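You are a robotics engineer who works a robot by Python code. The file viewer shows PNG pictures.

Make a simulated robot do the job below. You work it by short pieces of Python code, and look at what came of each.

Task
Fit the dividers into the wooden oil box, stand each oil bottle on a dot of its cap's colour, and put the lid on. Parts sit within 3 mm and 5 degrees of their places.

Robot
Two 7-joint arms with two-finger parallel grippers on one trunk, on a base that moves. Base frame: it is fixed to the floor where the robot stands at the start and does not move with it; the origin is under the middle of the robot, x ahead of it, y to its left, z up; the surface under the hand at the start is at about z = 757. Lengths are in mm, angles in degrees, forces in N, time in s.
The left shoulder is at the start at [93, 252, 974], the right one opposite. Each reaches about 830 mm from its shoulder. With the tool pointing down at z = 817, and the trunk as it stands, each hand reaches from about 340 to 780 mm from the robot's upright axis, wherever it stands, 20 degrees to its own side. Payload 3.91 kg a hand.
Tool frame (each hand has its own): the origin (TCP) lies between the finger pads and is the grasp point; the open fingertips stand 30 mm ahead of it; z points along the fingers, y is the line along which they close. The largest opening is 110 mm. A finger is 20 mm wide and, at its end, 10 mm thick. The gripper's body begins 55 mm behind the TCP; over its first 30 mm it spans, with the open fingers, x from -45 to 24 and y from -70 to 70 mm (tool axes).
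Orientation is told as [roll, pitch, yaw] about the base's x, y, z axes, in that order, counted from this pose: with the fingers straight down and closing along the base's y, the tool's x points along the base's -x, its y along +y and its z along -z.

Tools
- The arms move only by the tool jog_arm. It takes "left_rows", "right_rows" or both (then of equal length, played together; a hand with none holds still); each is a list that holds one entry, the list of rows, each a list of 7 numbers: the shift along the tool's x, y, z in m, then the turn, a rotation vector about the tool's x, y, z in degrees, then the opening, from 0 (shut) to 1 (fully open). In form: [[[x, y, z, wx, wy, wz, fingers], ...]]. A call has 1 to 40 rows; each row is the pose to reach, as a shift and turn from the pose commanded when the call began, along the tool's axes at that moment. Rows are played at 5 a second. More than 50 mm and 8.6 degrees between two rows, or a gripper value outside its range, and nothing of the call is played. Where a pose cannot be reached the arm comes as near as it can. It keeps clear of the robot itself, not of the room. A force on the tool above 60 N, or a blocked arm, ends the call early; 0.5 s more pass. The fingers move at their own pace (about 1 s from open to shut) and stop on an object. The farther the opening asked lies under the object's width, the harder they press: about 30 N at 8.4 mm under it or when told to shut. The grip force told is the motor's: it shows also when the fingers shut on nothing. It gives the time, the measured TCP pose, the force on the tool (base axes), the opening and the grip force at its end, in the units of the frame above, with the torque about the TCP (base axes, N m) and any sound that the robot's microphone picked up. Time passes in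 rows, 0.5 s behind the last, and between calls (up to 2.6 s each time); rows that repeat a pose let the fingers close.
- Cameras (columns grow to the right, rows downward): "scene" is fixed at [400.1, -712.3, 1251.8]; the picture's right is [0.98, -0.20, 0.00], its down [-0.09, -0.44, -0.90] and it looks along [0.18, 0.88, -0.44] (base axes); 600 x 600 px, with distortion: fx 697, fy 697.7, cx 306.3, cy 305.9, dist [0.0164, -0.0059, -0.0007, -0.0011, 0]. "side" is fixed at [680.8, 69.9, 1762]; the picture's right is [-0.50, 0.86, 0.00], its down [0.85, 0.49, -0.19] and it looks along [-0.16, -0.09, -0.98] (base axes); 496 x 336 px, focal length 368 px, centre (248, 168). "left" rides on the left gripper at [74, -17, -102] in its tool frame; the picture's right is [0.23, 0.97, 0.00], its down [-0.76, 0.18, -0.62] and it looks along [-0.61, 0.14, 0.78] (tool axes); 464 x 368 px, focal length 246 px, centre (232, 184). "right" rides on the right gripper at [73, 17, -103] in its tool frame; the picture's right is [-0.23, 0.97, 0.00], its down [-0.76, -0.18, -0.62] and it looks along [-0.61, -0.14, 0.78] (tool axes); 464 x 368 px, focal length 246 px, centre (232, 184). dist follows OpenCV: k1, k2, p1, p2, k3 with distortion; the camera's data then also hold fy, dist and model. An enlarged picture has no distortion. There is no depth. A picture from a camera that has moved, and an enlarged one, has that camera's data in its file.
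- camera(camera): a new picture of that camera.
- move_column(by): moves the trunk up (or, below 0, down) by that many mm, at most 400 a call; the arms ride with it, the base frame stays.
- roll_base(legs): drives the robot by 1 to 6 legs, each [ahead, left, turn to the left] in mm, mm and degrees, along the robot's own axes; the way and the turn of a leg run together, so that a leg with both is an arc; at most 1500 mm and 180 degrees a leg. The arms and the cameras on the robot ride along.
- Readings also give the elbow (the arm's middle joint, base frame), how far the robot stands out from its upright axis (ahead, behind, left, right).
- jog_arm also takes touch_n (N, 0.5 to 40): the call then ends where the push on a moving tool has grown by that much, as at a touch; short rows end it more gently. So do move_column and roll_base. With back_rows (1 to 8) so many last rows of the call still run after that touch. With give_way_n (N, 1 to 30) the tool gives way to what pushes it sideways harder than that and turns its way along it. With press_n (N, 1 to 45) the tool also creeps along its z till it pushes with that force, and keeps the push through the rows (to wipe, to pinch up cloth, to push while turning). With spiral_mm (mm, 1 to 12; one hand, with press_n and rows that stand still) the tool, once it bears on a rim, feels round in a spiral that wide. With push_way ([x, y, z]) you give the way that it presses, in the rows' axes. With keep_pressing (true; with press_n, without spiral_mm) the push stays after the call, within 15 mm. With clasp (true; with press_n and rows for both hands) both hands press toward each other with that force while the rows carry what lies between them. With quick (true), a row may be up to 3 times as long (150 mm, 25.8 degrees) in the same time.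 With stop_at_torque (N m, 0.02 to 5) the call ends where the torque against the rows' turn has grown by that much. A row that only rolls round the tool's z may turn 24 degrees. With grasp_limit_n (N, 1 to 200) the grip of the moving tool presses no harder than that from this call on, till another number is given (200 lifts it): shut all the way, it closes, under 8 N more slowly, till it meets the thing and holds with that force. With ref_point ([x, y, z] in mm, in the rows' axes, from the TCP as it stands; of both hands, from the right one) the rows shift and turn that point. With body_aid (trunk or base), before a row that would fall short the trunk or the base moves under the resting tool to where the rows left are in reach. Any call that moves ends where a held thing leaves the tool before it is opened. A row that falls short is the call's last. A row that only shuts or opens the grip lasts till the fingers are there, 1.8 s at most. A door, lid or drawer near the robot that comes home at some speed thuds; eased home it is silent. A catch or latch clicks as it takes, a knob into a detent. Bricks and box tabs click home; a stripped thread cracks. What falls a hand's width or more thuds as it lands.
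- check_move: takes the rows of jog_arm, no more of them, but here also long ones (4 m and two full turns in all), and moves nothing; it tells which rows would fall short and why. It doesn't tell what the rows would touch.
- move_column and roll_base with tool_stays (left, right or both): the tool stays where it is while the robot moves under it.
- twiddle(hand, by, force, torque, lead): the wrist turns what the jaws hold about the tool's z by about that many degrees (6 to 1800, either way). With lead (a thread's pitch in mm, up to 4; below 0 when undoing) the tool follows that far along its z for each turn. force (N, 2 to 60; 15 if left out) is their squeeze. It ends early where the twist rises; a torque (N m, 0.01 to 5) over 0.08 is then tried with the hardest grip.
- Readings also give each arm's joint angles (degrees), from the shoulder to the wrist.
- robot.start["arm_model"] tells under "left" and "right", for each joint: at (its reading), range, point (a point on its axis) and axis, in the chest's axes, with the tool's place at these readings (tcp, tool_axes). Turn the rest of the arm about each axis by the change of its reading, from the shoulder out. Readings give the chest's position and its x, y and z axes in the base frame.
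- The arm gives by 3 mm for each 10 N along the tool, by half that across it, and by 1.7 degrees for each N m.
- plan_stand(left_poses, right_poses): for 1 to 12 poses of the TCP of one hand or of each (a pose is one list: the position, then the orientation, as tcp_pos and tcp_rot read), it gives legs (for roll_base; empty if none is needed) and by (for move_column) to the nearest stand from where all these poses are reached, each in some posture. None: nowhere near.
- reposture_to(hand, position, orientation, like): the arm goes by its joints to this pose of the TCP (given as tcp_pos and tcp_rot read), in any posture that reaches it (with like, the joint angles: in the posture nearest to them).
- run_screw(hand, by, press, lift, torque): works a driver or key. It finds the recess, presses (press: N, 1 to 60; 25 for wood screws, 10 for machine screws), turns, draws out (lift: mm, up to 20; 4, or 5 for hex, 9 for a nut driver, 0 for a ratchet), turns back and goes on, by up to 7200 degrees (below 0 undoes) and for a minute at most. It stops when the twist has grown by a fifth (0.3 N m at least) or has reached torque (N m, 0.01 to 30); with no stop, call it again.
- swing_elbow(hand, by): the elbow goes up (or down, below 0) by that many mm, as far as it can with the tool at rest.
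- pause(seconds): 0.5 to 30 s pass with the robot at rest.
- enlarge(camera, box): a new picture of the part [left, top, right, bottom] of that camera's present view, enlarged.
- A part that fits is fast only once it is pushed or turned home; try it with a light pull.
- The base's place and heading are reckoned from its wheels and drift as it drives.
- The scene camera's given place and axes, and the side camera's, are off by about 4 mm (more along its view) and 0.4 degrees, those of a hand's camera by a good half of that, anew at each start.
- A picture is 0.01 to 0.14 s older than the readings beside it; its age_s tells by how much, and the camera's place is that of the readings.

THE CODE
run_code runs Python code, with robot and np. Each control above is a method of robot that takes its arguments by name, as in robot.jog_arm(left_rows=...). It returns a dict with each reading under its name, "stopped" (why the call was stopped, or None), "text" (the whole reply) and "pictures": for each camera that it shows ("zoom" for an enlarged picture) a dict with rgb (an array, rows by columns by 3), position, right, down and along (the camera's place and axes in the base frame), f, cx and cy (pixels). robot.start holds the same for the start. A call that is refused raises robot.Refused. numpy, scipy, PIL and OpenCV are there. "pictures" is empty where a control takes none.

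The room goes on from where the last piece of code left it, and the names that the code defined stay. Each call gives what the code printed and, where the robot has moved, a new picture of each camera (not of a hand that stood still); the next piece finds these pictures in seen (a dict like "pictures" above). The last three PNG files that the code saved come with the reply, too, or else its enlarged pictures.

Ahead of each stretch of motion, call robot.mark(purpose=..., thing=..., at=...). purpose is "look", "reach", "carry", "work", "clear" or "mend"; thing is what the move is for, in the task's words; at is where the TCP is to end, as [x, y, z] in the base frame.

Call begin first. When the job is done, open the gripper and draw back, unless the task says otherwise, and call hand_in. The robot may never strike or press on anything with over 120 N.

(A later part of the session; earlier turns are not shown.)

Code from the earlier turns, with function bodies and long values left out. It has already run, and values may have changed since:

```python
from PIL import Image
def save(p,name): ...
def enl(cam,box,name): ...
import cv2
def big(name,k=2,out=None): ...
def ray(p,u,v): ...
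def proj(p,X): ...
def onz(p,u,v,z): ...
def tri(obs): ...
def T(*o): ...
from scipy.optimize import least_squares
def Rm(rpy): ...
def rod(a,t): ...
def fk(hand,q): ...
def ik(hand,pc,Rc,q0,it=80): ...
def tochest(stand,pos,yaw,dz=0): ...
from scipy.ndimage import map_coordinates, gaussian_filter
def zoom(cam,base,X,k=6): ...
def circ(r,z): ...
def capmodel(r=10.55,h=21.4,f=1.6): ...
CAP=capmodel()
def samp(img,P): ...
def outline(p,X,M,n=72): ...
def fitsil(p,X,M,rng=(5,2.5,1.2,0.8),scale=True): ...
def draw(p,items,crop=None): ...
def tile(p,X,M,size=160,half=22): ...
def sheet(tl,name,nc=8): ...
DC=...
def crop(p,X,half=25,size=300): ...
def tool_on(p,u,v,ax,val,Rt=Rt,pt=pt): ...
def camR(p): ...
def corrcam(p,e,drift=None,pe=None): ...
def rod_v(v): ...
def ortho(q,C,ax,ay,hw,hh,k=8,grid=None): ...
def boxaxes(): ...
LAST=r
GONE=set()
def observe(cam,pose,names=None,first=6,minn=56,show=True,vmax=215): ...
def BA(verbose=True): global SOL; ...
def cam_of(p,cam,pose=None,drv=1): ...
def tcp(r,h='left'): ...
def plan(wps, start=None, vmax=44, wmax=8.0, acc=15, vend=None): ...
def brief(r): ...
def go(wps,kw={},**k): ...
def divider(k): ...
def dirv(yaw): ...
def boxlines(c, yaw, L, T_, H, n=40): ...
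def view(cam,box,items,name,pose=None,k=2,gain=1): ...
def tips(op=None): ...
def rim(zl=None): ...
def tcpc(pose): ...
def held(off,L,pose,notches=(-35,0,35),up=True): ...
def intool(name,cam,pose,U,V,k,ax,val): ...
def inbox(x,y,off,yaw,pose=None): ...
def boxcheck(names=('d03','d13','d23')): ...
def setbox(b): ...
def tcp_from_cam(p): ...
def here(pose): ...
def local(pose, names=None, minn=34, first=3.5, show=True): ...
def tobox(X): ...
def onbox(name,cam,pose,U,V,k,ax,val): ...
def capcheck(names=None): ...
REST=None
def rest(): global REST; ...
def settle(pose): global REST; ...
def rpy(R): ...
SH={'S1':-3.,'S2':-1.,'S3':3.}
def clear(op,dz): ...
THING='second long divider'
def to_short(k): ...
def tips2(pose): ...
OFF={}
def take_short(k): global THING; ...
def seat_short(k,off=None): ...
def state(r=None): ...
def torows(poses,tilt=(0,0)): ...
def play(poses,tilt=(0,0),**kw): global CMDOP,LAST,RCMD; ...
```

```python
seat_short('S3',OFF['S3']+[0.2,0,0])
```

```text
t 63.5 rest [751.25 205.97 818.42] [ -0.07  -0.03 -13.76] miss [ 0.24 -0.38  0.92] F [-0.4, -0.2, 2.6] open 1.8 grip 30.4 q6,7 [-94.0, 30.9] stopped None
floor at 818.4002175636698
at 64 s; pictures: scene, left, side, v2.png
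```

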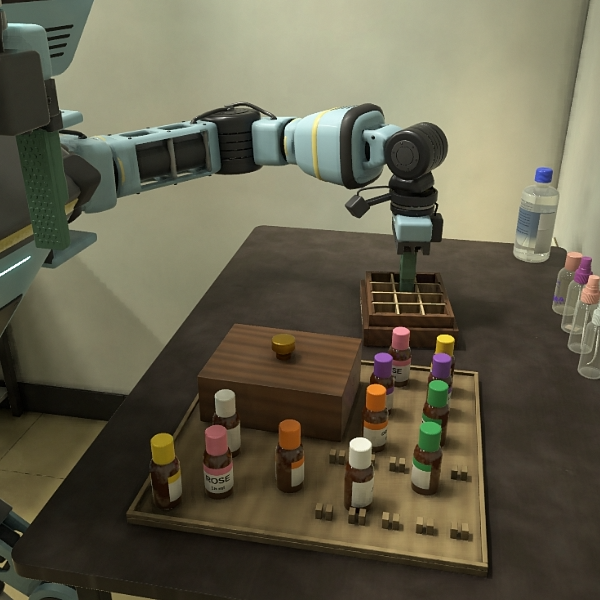

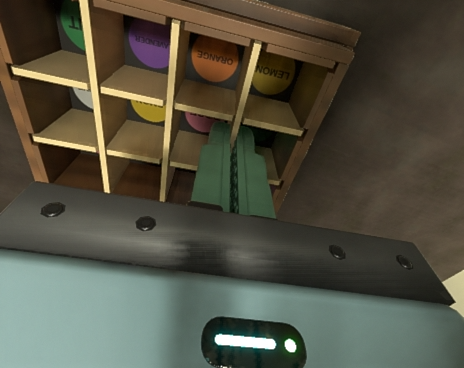

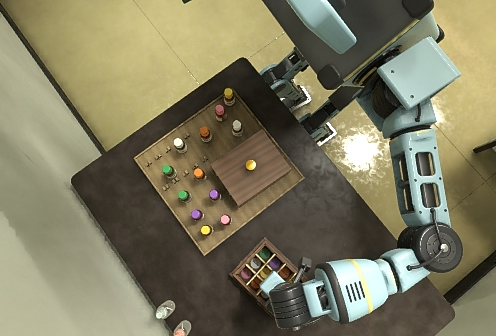

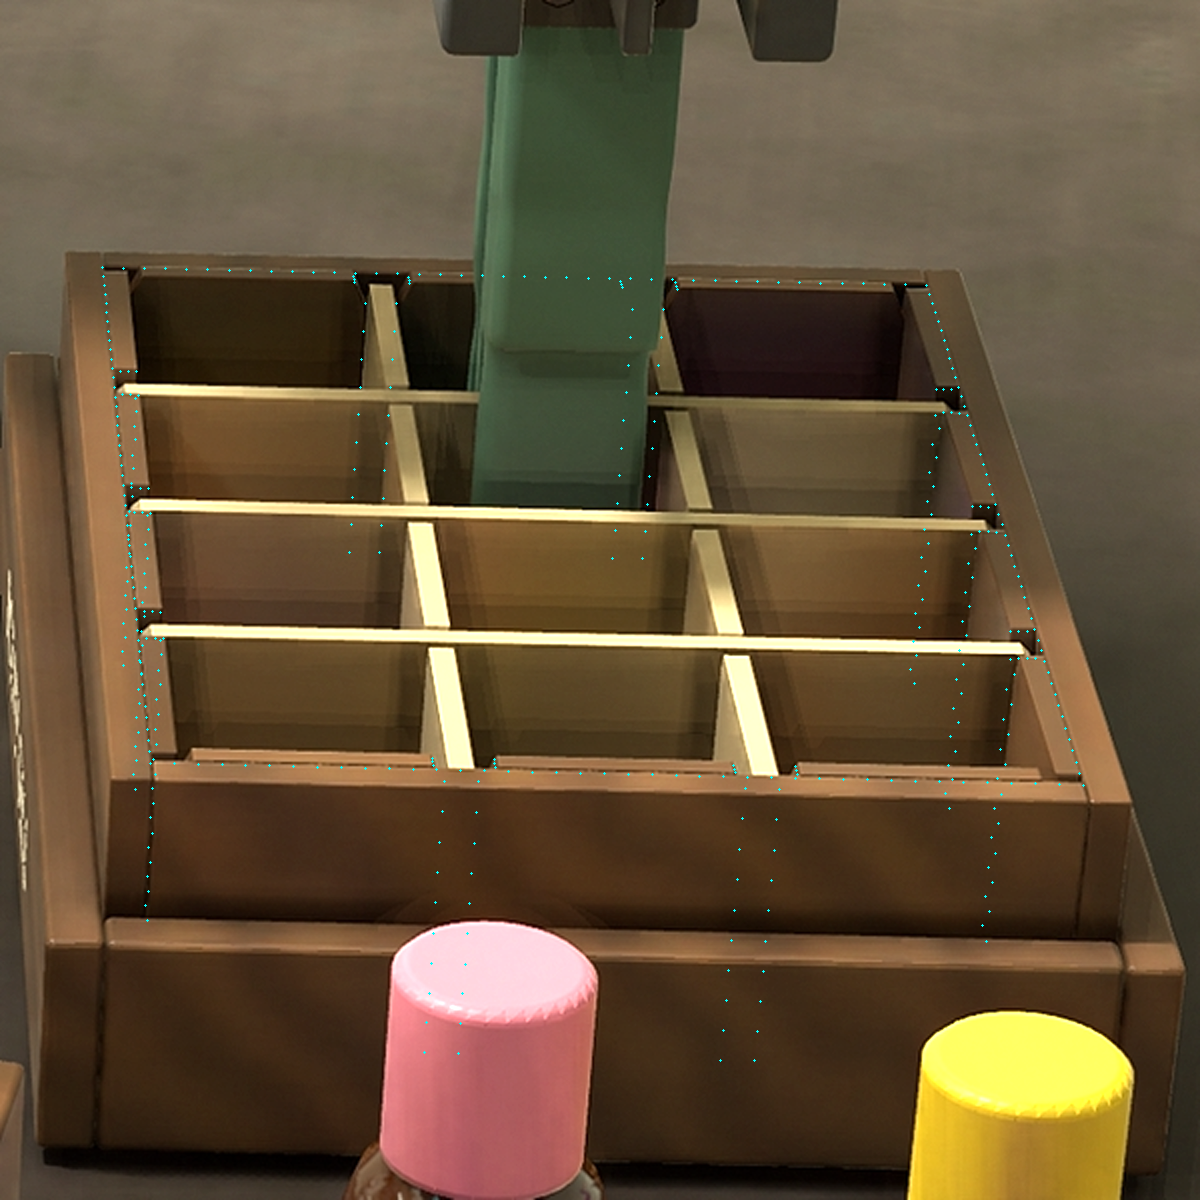

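```python
ORDER=[('P2','d20'),('O2','d21'),('W2','d10'),('W1','d22'),('Y2','d11'),('G2','d00'),('V2','d23'),('P1','d12'),('V1','d01'),('G1','d13'),('O1','d02'),('Y1','d03')]
assert all(b[0]==DC[d] for b,d in ORDER) and len({b for b,d in ORDER})==12==len({d for b,d in ORDER})
CN={'P':'pink','O':'orange','W':'white','Y':'yellow','G':'green','V':'purple'}
YB=SOL['b'][3]-45;HB=SOL['W']['P2'][2]-SOL['b'][2];print('bottle height',HB)
def reach_bottle(b,op=33):
    global THING
    THING='oil bottle (%s cap)'%CN[b[0]];X=SOL['W'][b];zg=X[2]+14;s=state()
    robot.mark(purpose='reach',thing=THING,at=[X[0],X[1],zg])
    zt=max(900,s[2]+8)
    P=plan([(s[0],s[1],zt,s[3],s[4],20),(X[0],X[1],zt,YB,op,20),(X[0],X[1],zg,YB,op)],vend=7)
    play(np.vstack([P,[[X[0],X[1],zg,YB,0]]*2]));GONE.add(b)
    return 17<LAST['left_opening']<23
def carry_bottle(b,d,off=(0,0)):
    D=SOL['W'][d]-Rm([0,0,YB])@np.array([off[0],off[1],0]);s=state();zs=D[2]+HB+14
    robot.mark(purpose='carry',thing=THING,at=[D[0],D[1],zs])
    go([(s[0],s[1],950,YB,0,20),(D[0],D[1],950,YB,0,20),(D[0],D[1],zs+47,YB,0)],vend=8)
def capin(pose,show=None):
    # the held cap in tool axes
    base=here(pose);t,R=tcpc(pose);q=cam_of(base,'left',pose);X=t+R@[0,0,14]
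    p=zoom('left',q,X-[0,0,15],k=3.2);pq=cam_of(p,'left',pose);r=fitsil(pq,X,CAP,rng=(3,1.5,.8,.6))
    o,d_=ray(pq,*r[1]);o=R.T@(o-t);d_=R.T@d_;c=o+d_*(14-o[2])/d_[2]
    if show: Image.fromarray(cv2.resize(draw(pq,[outline(pq,r[0],CAP,150)[0]]),None,fx=2,fy=2,interpolation=cv2.INTER_NEAREST)).save(show+'.png')
    print('cap in hand',c,'grow',round(r[2],2),'n',r[3]);return c
clear(9,24)
b,d=ORDER[0]
if reach_bottle(b):
    c=capin('g'+b,'cap')
    carry_bottle(b,d)
    c=capin('c'+b)
    local('c'+b,minn=36,show=False)
```

```text
bottle height 75.01936202530283
t 65.1 rest [751.88 206.37 841.93] [ -0.08  -0.12 -13.87] miss [ 0.63  0.4  -0.49] F [0.6, -0.6, -0.6] open 10.0 grip 0.0 q6,7 [-97.3, 30.9] stopped None
t 68.6 rest [671.37  -0.88 853.19] [  0.26  -0.01 -58.81] miss [ 0.54 -0.41 -1.2 ] F [-0.4, 0.4, 0.0] open 19.6 grip 29.9 q6,7 [-98.7, 17.1] stopped None
    ['left_mean force: [0.22, 0.16, 0.12]']
cap in hand [-1.39  0.09 14.  ] grow 0.19 n 46
t 71.0 rest [759.8  115.18 901.04] [ -0.17   0.01 -58.8 ] miss [-1.32  1.43 -0.36] F [-0.1, 0.1, -0.5] open 19.6 grip 30.4 q6,7 [-103.0, -7.3] stopped None
cap in hand [-1.38  0.01 14.  ] grow 0.19 n 44
cP2 PE [-0.05 -0.53  0.07 -0.   -0.   -0.08] [('d00', 40, [0.2, -0.5]), ('d10', 49, [0.1, -0.1]), ('d11', 64, [-0.3, 0.2]), ('d21', 47, [-0.0, 0.2]), ('d22', 44, [0.4, -0.0])]
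tcp in box [ 33.5  -51.99 135.74] rpy [ -0.17   0.01 -58.88] box yaw -13.75
at 71 s; pictures: scene, left, side, cap.png
```

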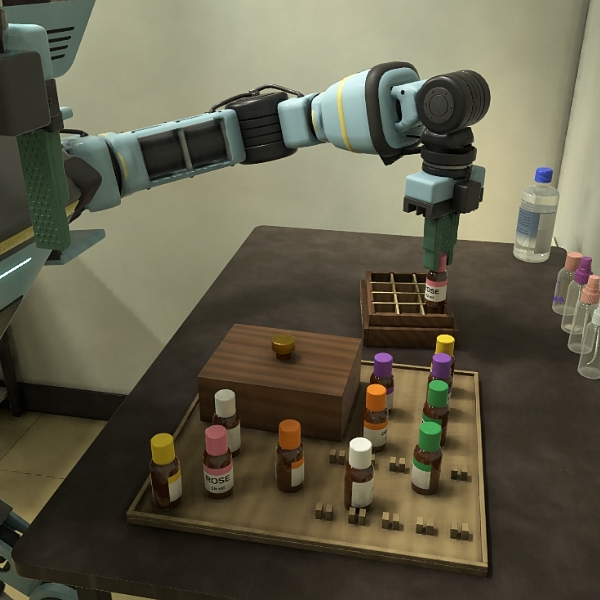

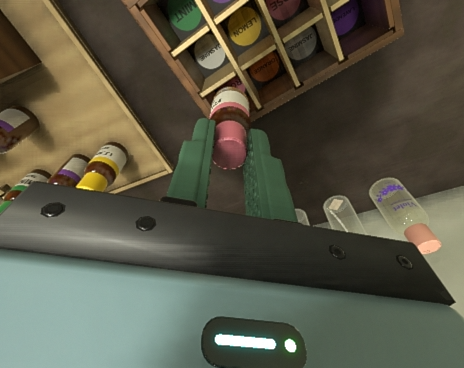

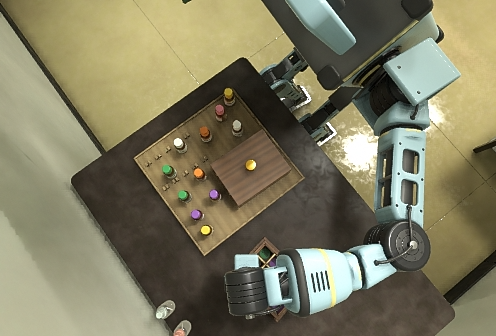

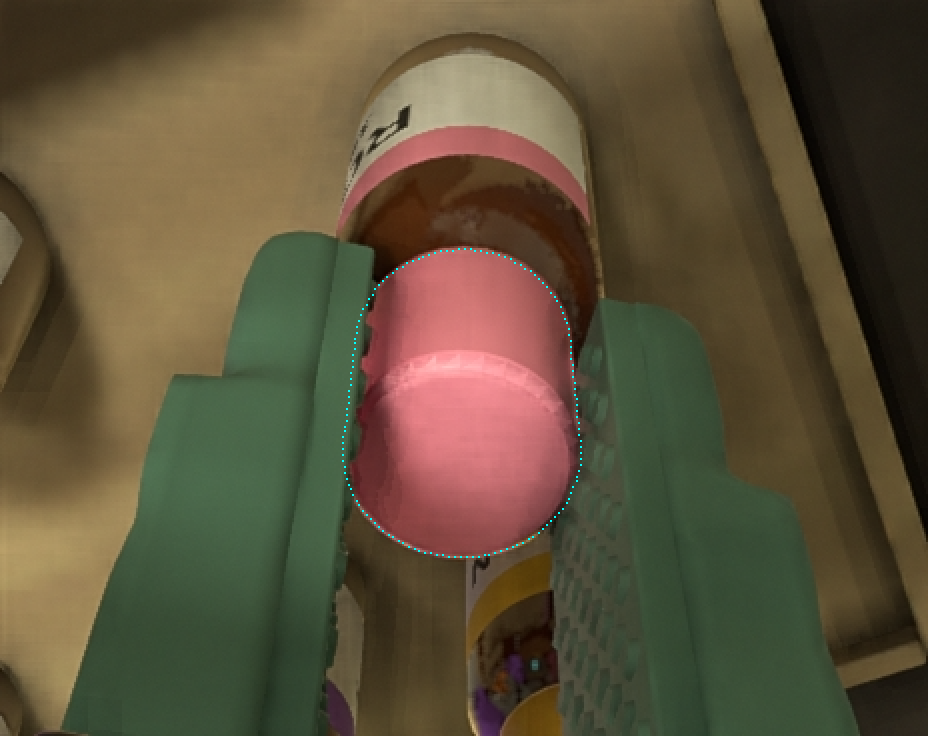

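```python
def bottle_pts(top,ax=np.array([0,0,-1.])):
    P=[circ(10.55,0)[::2]+top+ax*h for h in(1.5,21.4)]+[circ(14,0)[::2]+top+ax*h for h in(34,HB-1)]
    return np.vstack(P)
def grid_pts():
    C,bx,by=boxaxes();P=[]
    for s in(-1.5,1.5):
        for x in(-17.5,17.5): P+=[C+bx*(x+s)+by*y+[0,0,39] for y in np.linspace(-70,70,57)]
        for y in(-35,0,35): P+=[C+bx*x+by*(y+s)+[0,0,39] for x in np.linspace(-52,52,43)]
    return np.array(P)
t,R=tcpc('cP2');top=t+R@[-0.6,0,12.8]
view('scene',[400,240,475,325],[rim(),bottle_pts(top,R[:,2])],'v2',None,2,1.3)
view('left',[150,0,330,180],[np.vstack([grid_pts(),rim()]),bottle_pts(top,R[:,2])],'v1','cP2',3,1.3)
```

```text
at 71 s; pictures: v2.png, v1.png
```

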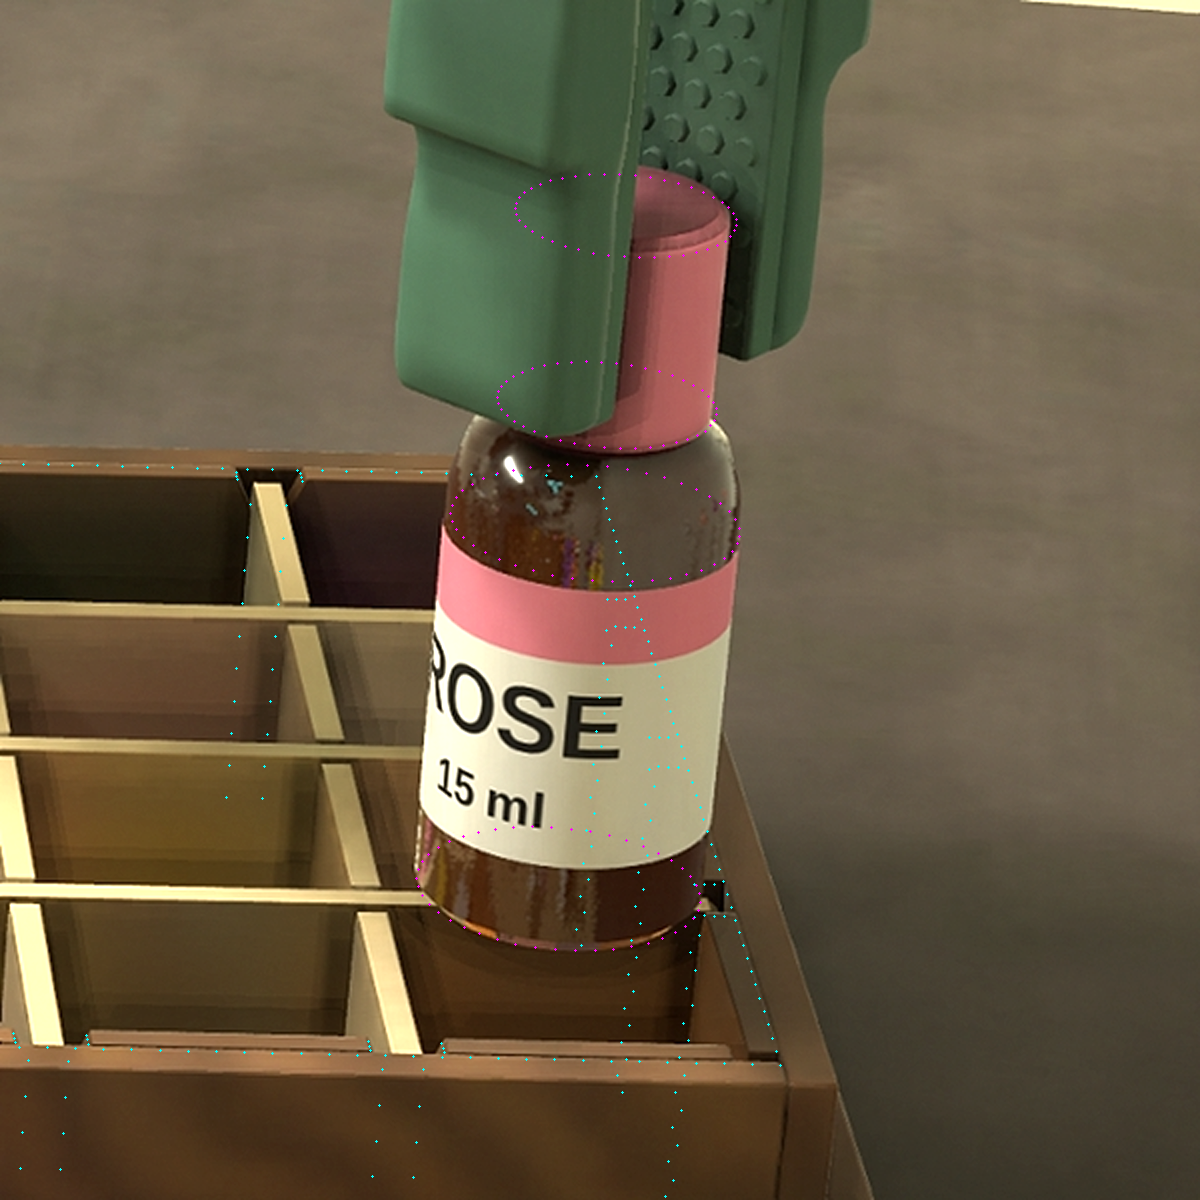

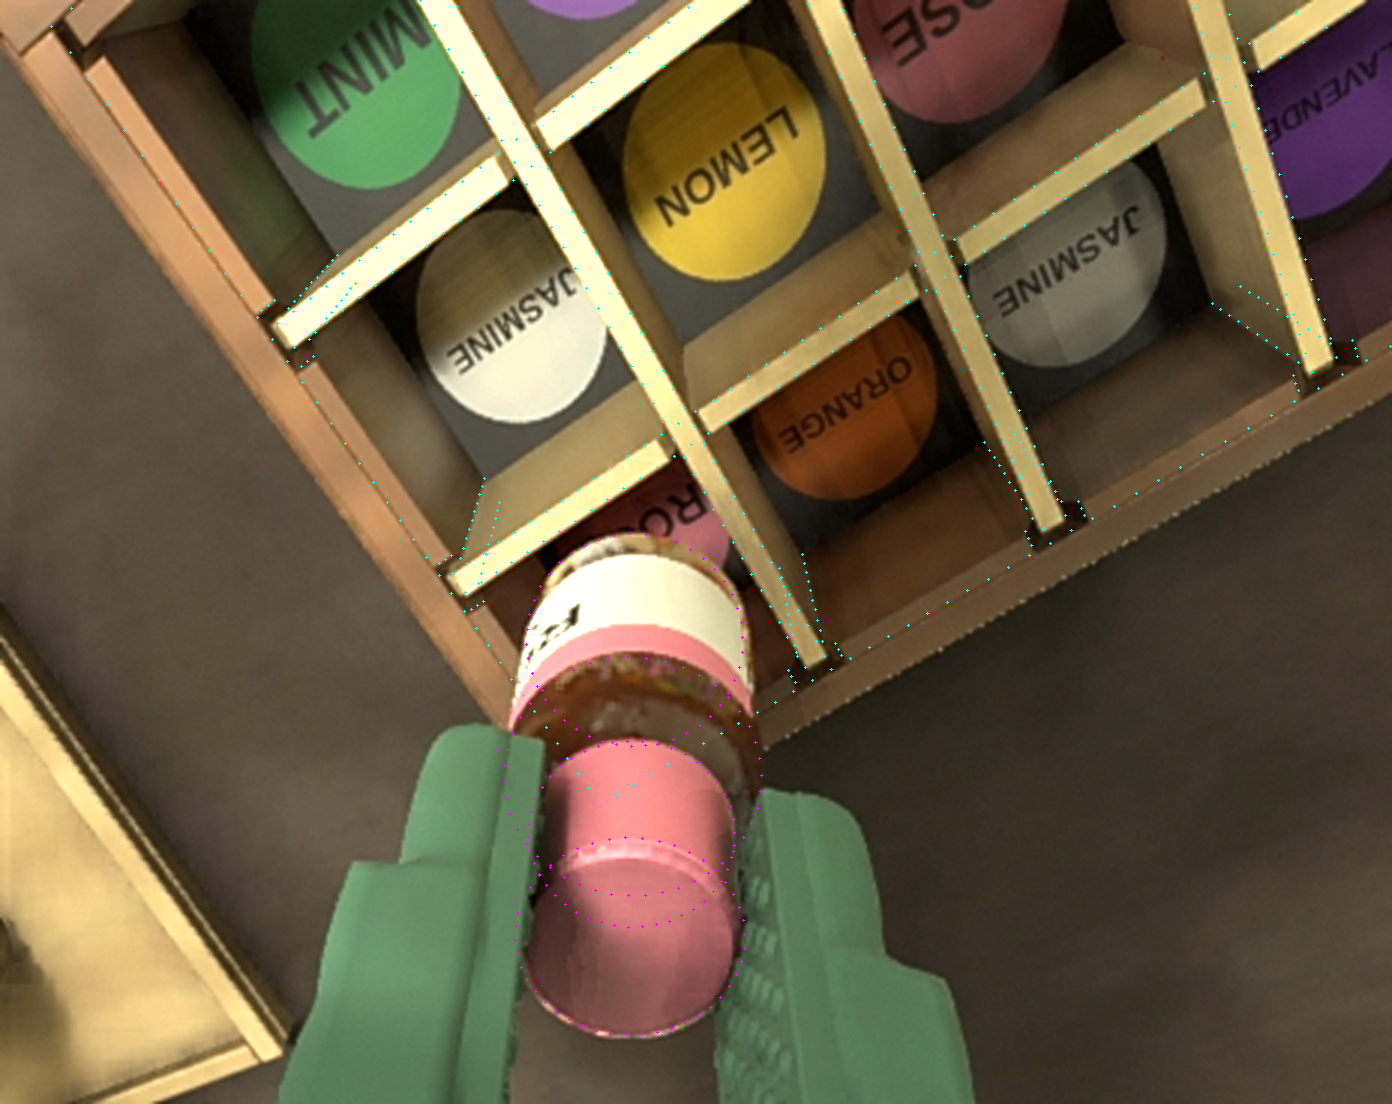

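```python
def gridloc(pose,skipnear=None):
    # hand pose against the dividers' top edges (the edge away from the camera), plus the dots that show
    base=here(pose);C,bx,by=boxaxes();q0=cam_of(base,'left',pose);cb=tobox(q0['position']);S=[]
    for x in(-17.5,17.5):
        sg=np.sign(x-cb[0]);S+=[(C+bx*(x+1.5*sg)+by*(y0+dy)+[0,0,39],bx*sg,by) for y0 in(-52.5,-17.5,17.5,52.5) for dy in np.linspace(-12,12,9)]
    for y in(-35,0,35):
        sg=np.sign(y-cb[1]);S+=[(C+bx*(x0+dx)+by*(y+1.5*sg)+[0,0,39],by*sg,bx) for x0 in(-35,0,35) for dx in np.linspace(-12,12,9)]
    tiles=[robot.enlarge(camera='left',box=b_)['pictures']['zoom'] for b_ in([0,0,240,190],[112,0,352,190],[224,0,464,190])]
    ims=[gaussian_filter(p['rgb'].astype(float),(.6,.6,0)) for p in tiles];ob=[];s=np.linspace(-2.4,2.4,49)
    for X,n,tn in S:
        best=None
        for p,im in zip(tiles,ims):
            q=cam_of(p,'left',pose);u,v=proj(q,X)
            if 10<u<454 and 6<v<360 and (best is None or abs(u-232)<best[0]): best=(abs(u-232),p,q,im)
        if best is None: continue
        _,p,q,im=best
        pr=samp(im,proj(q,X+s[:,None]*n));lum=pr.sum(1);g=lum[:-6]-lum[6:];j=g.argmax()
        ins=samp(im,proj(q,X+(s[j+3]-np.array([.9,1.5,2.1]))[:,None]*n));m=ins.mean(0)
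        if g[j]<70 or j in(0,len(g)-1) or ins.std(0).max()>14 or not(m[0]>110 and .8<m[1]/m[0]<1.02 and .45<m[2]/m[0]<.8): continue
        ob.append((X,n,p,proj(q,X+s[j+3]*n)))
    def res(x):
        SOL['PE'][pose]=x;qs={id(p):cam_of(p,'left',pose) for p in tiles};r=[]
        for X,n,p,uv in ob: r.append((onz(qs[id(p)],*uv,X[2])-X)@n/0.6)
        return np.r_[x[:3]/[1,1,0.5],x[3:]/[.06,.06,.12],r]
    sol=least_squares(res,np.zeros(6),loss='cauchy');rr=res(sol.x)[6:]*.6
    nx=sum(abs(o[1]@bx)>.5 and abs(e)<.5 for o,e in zip(ob,rr));ny=sum(abs(o[1]@by)>.5 and abs(e)<.5 for o,e in zip(ob,rr))
    print(pose,'grid PE',sol.x,'inliers',nx,ny,'of',len(ob));return sol.x
print(SOL['PE']['cP2']);gridloc('cP2')
ZT={'P2':13.2}
def inhand(b,c):
    z=ZT[b];return np.array([c[0]+(14-z)*0.65,c[1],z])
def stand_bottle(b,d,c):
    pose='c'+b;settle(pose);off=inhand(b,c);D=SOL['W'][d];tg=D-Rm([0,0,YB])@np.array([off[0],off[1]*.7,0]);zs=D[2]+HB+off[2];s=state()
    print('  off',off,'shift',tg[:2]-s[:2],'floor at',round(zs,1))
    P=[[tg[0],tg[1],z,YB,0] for z in [s[2]-2.5]+list(np.linspace(s[2]-7,zs-0.8,9))]
    play(P,touch_n=4);return REST[0][2]<zs+1.6
def fetch(i):
    global c_
    b,d=ORDER[i]
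    if not reach_bottle(b): print('NO GRIP');return False
    ZT[b]=0.5*14+0.5*(REST[0][2]-SOL['W'][b][2]);c_=capin('g'+b)
    carry_bottle(b,d,inhand(b,c_)[:2]*[1,0]);c_=capin('c'+b);gridloc('c'+b)
    t,R=tcpc('c'+b);top=t+R@inhand(b,c_);print('  bottom from its dot',tobox(top+R[:,2]*HB)-tobox(SOL['W'][d]))
    view('left',[130,0,350,190],[np.vstack([grid_pts(),rim()]),bottle_pts(top,R[:,2])],'v1','c'+b,2.5,1.3)
    view('scene',[355,215,480,345],[rim(),bottle_pts(top,R[:,2])],'v2',None,2,1.3)
    return True
if stand_bottle('P2','d20',c):
    clear(26,24);fetch(1)
```

```text
[-0.05 -0.53  0.07 -0.   -0.   -0.08]
cP2 grid PE [-0.08 -0.36  0.1   0.   -0.   -0.04] inliers 46 47 of 93
  off [-0.86  0.01 13.2 ] shift [ 0.95 -0.33] floor at 853.6
t 73.4 rest [761.46 112.18 853.21] [ -0.06  -0.02 -58.84] miss [ 0.79 -2.3   0.42] F [0.4, 0.5, -0.4] open 19.6 grip 29.8 q6,7 [-97.2, -6.8] stopped None
t 74.9 rest [761.18 113.58 878.02] [ -0.02  -0.02 -58.78] miss [-0.29  1.4   0.81] F [0.0, -0.3, -0.2] open 25.7 grip 0.0 q6,7 [-100.1, -7.1] stopped None
t 78.4 rest [ 602.49 -121.19  853.85] [  0.1    0.14 -58.92] miss [-1.15 -1.37 -0.54] F [-0.2, -0.1, 0.1] open 19.6 grip 30.0 q6,7 [-95.7, 31.6] stopped None
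    ['left_mean force: [-0.03, -0.07, -0.02]']
cap in hand [-0.96  0.14 14.  ] grow -0.02 n 38
t 81.5 rest [769.82 149.45 900.7 ] [  0.07   0.1  -58.77] miss [ 0.77  1.01 -0.69] F [-1.1, 0.5, -0.2] open 19.6 grip 29.5 q6,7 [-101.9, -12.1] stopped None
cap in hand [-1.27  0.3  14.  ] grow 0.04 n 41
cO2 grid PE [-0.8   0.75  0.08  0.01  0.   -0.09] inliers 61 54 of 115
  bottom from its dot [-0.05  1.89 46.65]
at 82 s; pictures: scene, left, side, v1.png, v2.png
```

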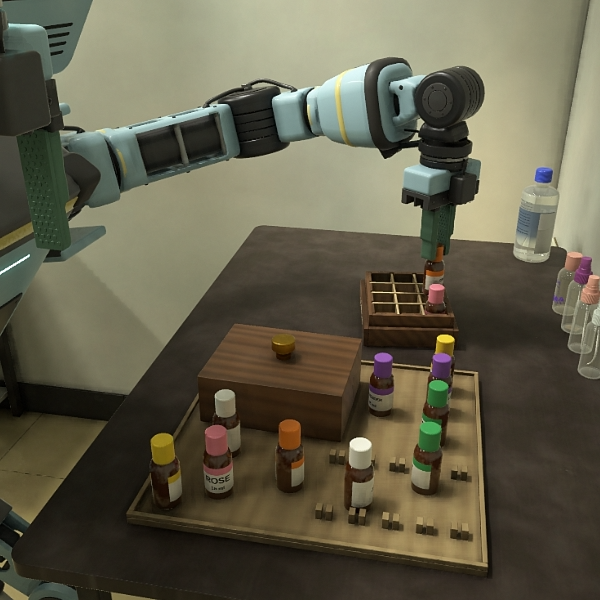

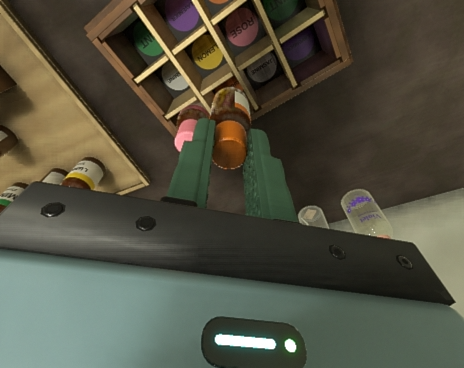

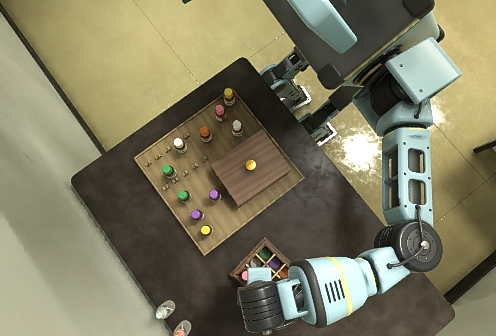

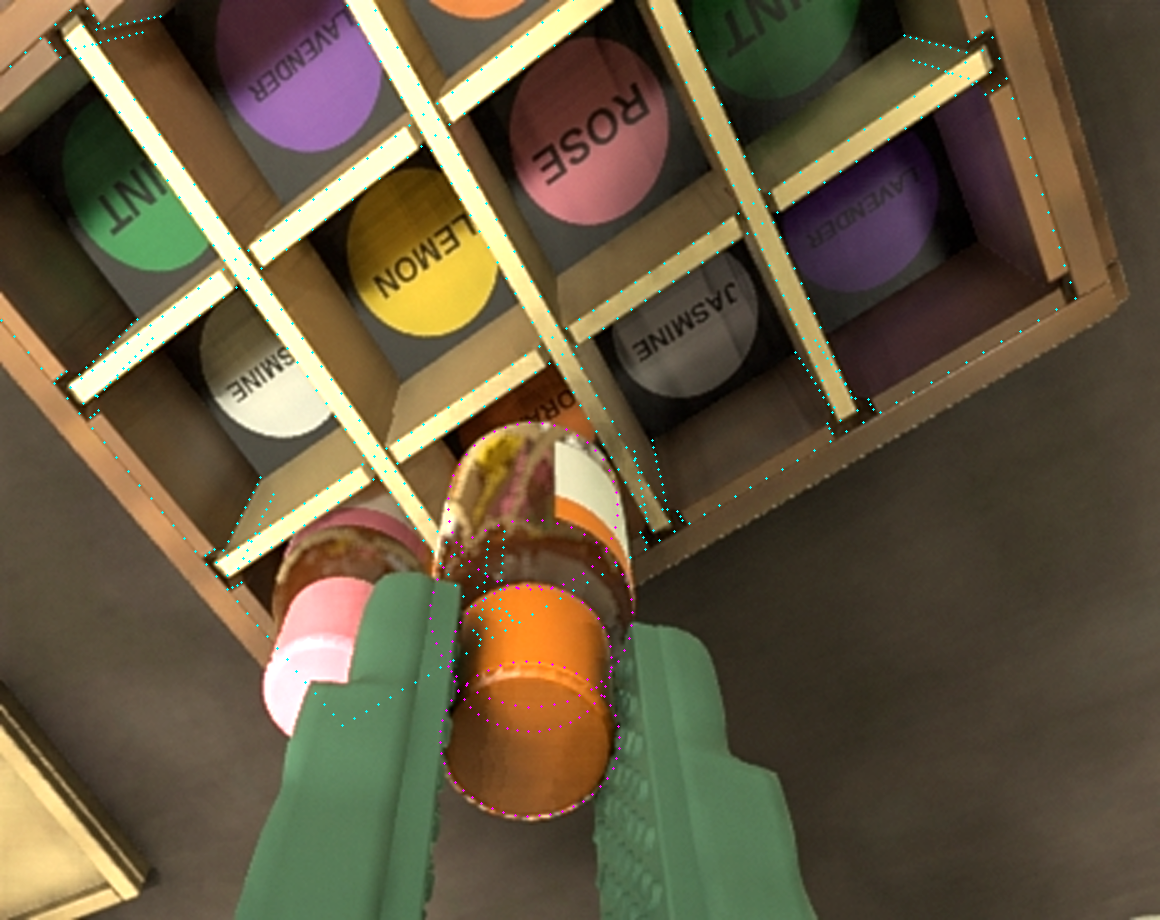

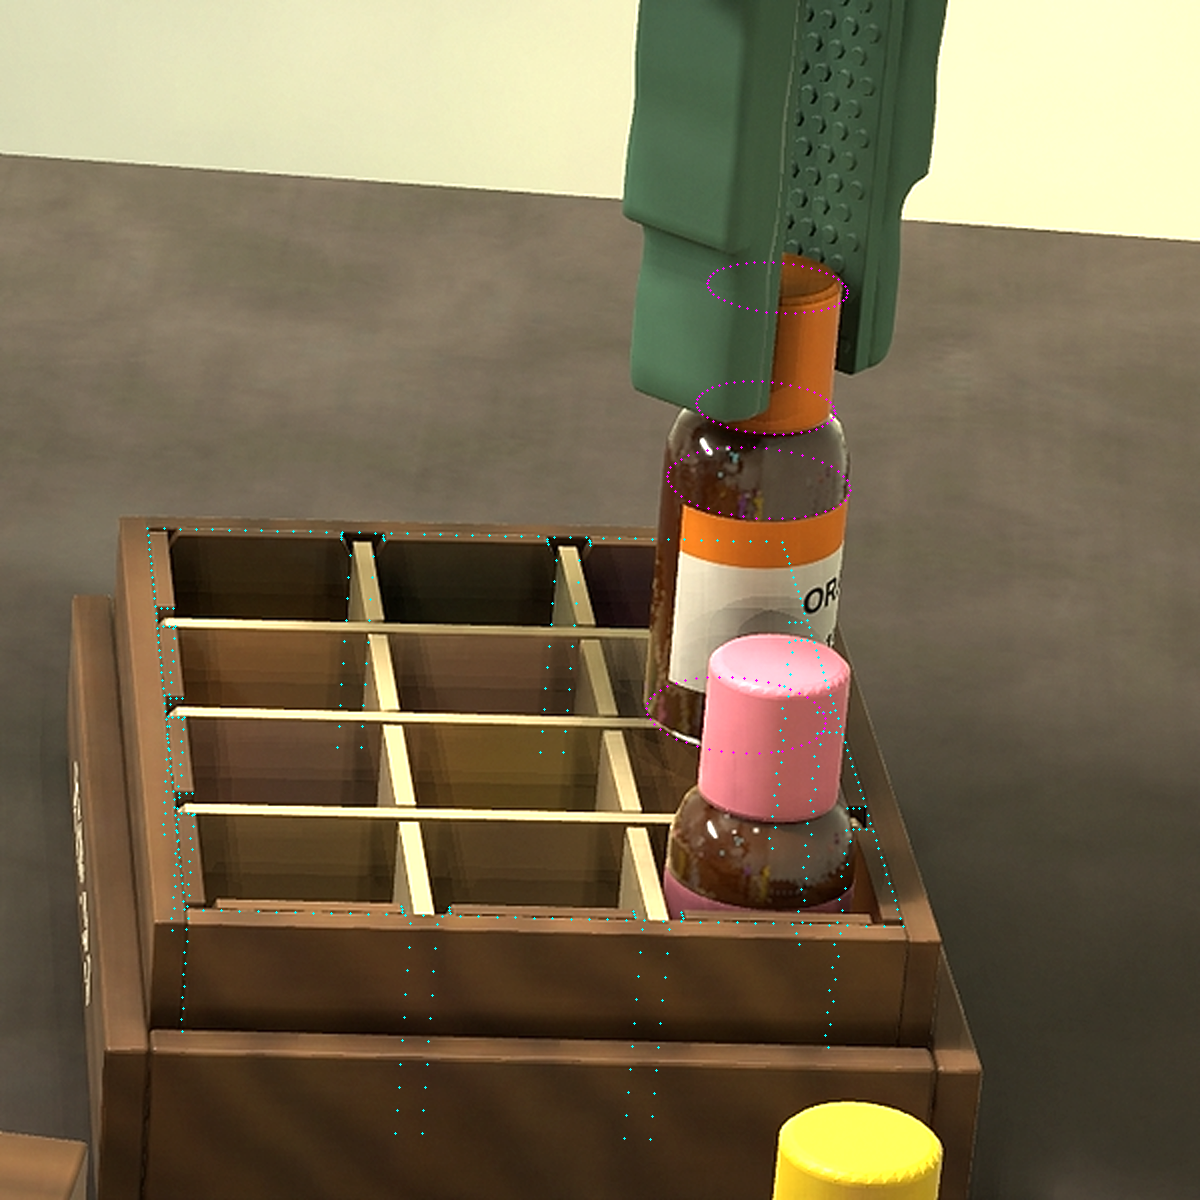

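```python
def placed(items,cams=('scene','side'),pose=None,minn=30):
    for cam in cams:
        q=cam_of(robot.camera(camera=cam)['pictures'][cam],cam,pose);out=[]
        for b,d in items:
            X=SOL['W'][d]+[0,0,HB];dist=(X-q['position'])@q['along']
            p=zoom(cam,q,X-[0,0,10],k=min(6,dist/45));pq=cam_of(p,cam,pose);r=fitsil(pq,X,CAP,rng=(3,1.5,.8,.6))
            if r and r[3]>=minn and abs(r[2])<.35: out.append((b,np.round((tobox(onz(pq,*r[1],X[2]))-tobox(X))[:2],1).tolist(),int(r[3])))
            else: out.append((b,None))
        print(cam,out)
placed(ORDER[:1],('scene','side','left'),'cO2',minn=20)
```

```text
scene [('P2', [-0.4, -1.6], 67)]
side [('P2', [-0.3, -1.2], 37)]
left [('P2', None)]
at 82 s; pictures: 415_zoom.png, 417_zoom.png, 419_zoom.png
```

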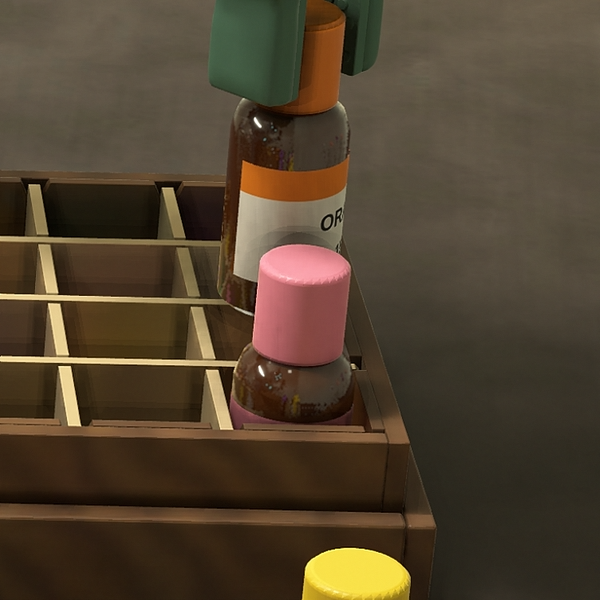

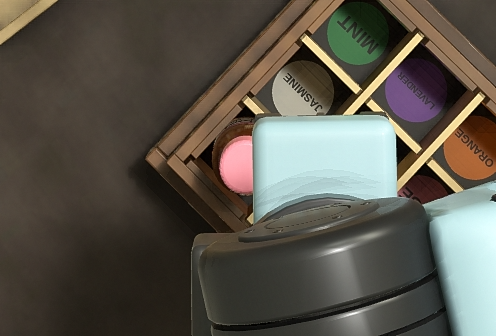

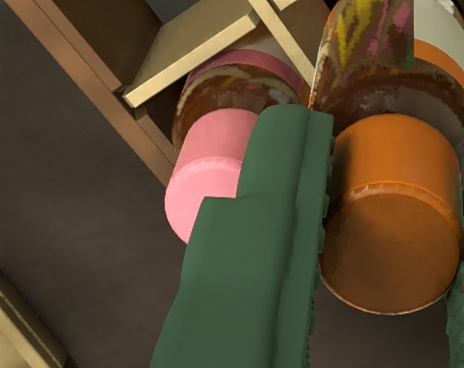

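```python
FF=np.array([0.0,0.8])
def stand_bottle(b,d,c):
    pose='c'+b;settle(pose);off=inhand(b,c);C,bx,by=boxaxes();D=SOL['W'][d]+bx*FF[0]+by*FF[1]
    tg=D-Rm([0,0,YB])@np.array([off[0],off[1]*.7,0]);zs=D[2]+HB+off[2]-0.4;s=state()
    print('  off',off,'shift',tg[:2]-s[:2],'floor at',round(zs,1))
    P=[[tg[0],tg[1],z,YB,0] for z in [s[2]-2.5]+list(np.linspace(s[2]-7,zs-0.8,9))]
    play(P,touch_n=4);return REST[0][2]<zs+2.0
def fetch(i):
    global c_
    b,d=ORDER[i]
    if not reach_bottle(b): print('NO GRIP');return False
    ZT[b]=0.5*13.5+0.5*(REST[0][2]-SOL['W'][b][2]);c_=capin('g'+b)
    placed(ORDER[max(0,i-2):i],('side','scene'))
    carry_bottle(b,d,inhand(b,c_)[:2]*[1,0]);c_=capin('c'+b);gridloc('c'+b)
    t,R=tcpc('c'+b);top=t+R@inhand(b,c_);print('  bottom from its dot',tobox(top+R[:,2]*HB)-tobox(SOL['W'][d]))
    view('left',[130,0,350,190],[np.vstack([grid_pts(),rim()]),bottle_pts(top,R[:,2])],'v1','c'+b,2,1.3)
    view('scene',[355,215,480,345],[rim(),bottle_pts(top,R[:,2])],'v2',None,1.5,1.3)
    return True
def step(i):
    if stand_bottle(*ORDER[i],c_):
        clear(26,24)
        if i<11: fetch(i+1)
    else: print('NOT DOWN')
step(1)
```

```text
off [-1.09  0.3  13.73] shift [-0.12 -0.83] floor at 853.7
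t 83.9 rest [769.55 149.73 852.86] [  0.05   0.12 -58.8 ] miss [ 0.66  0.36 -0.06] F [0.0, 0.2, 1.5] open 19.6 grip 30.1 q6,7 [-95.8, -11.6] stopped None
t 85.2 rest [770.03 147.88 878.25] [  0.09   0.06 -58.72] miss [ 0.48 -1.85  1.38] F [-0.5, -0.2, -1.0] open 25.4 grip 0.0 q6,7 [-98.9, -11.8] stopped None
t 89.3 rest [ 563.29 -206.24  853.58] [  0.     0.01 -58.77] miss [ 0.96  0.54 -0.81] F [0.4, -0.2, 0.5] open 19.9 grip 30.0 q6,7 [-91.8, 35.9] stopped None
    ['left_mean force: [-0.04, -0.54, -0.02]']
cap in hand [-0.87 -0.07 14.  ] grow 0.15 n 47
side [('P2', [-0.3, -1.3], 71), ('O2', [0.4, 1.4], 67)]
scene [('P2', [-0.4, -1.6], 68), ('O2', [0.3, 1.5], 46)]
t 92.7 rest [724.22 123.71 901.17] [ -0.11   0.16 -58.84] miss [-2.65  1.25 -0.23] F [-0.5, -0.8, 0.3] open 19.9 grip 30.2 q6,7 [-102.3, -2.0] stopped None
cap in hand [-0.9  -0.05 14.  ] grow 0.15 n 47
cW2 grid PE [ 1.63 -0.04 -0.08  0.   -0.    0.03] inliers 49 49 of 99
  bottom from its dot [-1.58  0.93 47.34]
at 93 s; pictures: scene, left, side, v1.png, v2.png
```

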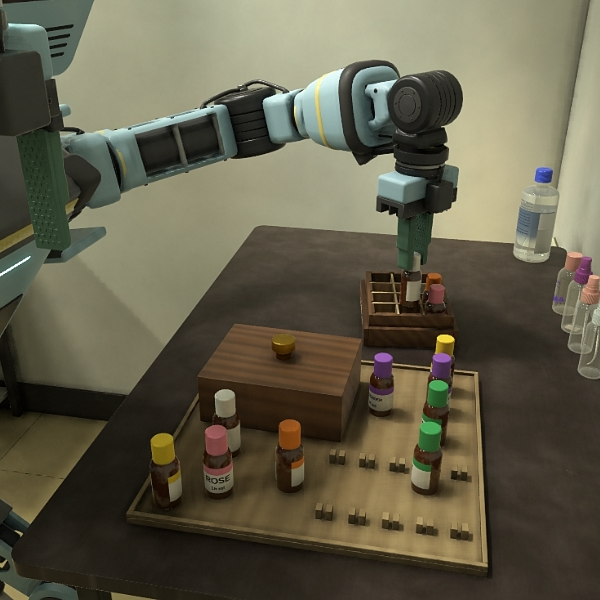

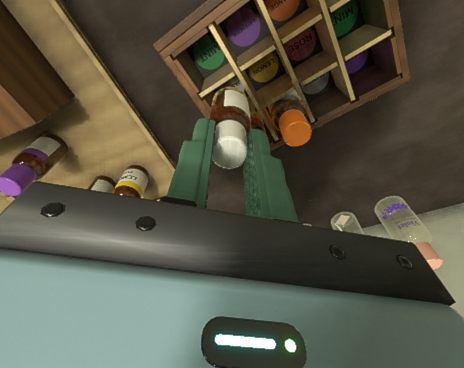

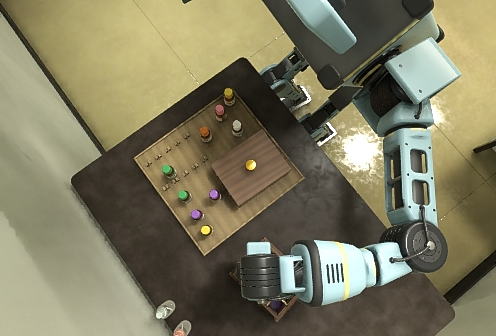

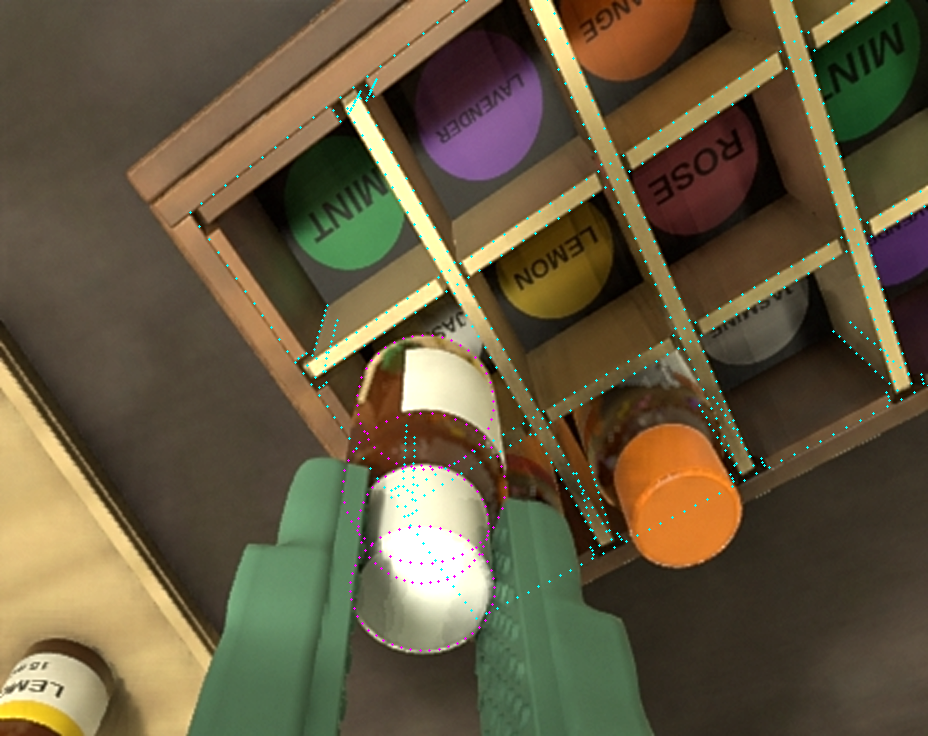

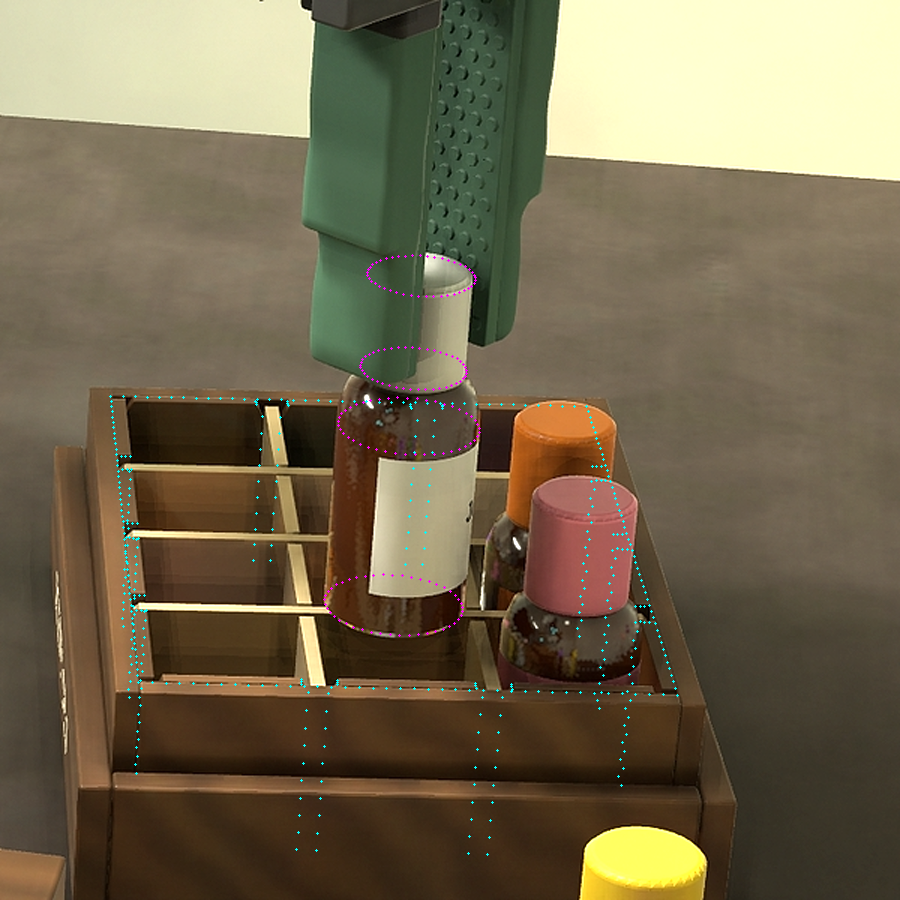

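```python
FF=np.array([0.0,0.2]);step(2)
```

```text
off [-0.48 -0.05 13.35] shift [ 1.08 -0.97] floor at 853.3
t 95.1 rest [726.69 121.63 852.75] [ -0.05   0.03 -58.78] miss [-0.24 -1.07  0.21] F [-0.2, 0.6, 1.1] open 19.9 grip 29.7 q6,7 [-96.1, -1.6] stopped None
t 96.5 rest [725.94 121.32 876.72] [ -0.05   0.05 -58.82] miss [-0.75 -0.31 -0.02] F [0.4, 0.1, 0.1] open 25.7 grip 0.1 q6,7 [-99.2, -1.8] stopped None
t 100.4 rest [446.45 -99.16 853.57] [  0.03  -0.29 -58.53] miss [ 2.03  0.3  -0.83] F [0.1, 0.7, -0.3] open 19.6 grip 30.0 q6,7 [-89.5, 61.2] stopped None
    ['left_mean force: [-0.51, -0.45, -0.18]']
cap in hand [ 0.3  -0.17 14.  ] grow 0.21 n 50
side [('O2', [0.4, 1.4], 67), ('W2', [-0.9, -1.1], 72)]
scene [('O2', [0.3, 1.4], 42), ('W2', [-0.9, -1.9], 53)]
t 104.2 rest [778.35 182.66 901.07] [  0.04  -0.12 -58.7 ] miss [ 0.19  1.49 -0.33] F [-0.4, -0.3, -0.6] open 19.6 grip 30.0 q6,7 [-103.5, -16.4] stopped None
cap in hand [ 0.18 -0.18 14.  ] grow 0.19 n 49
cW1 grid PE [-1.34 -0.75  0.89 -0.01  0.   -0.  ] inliers 63 59 of 124
  bottom from its dot [-1.17  0.14 48.23]
at 104 s; pictures: scene, left, side, v1.png, v2.png
```

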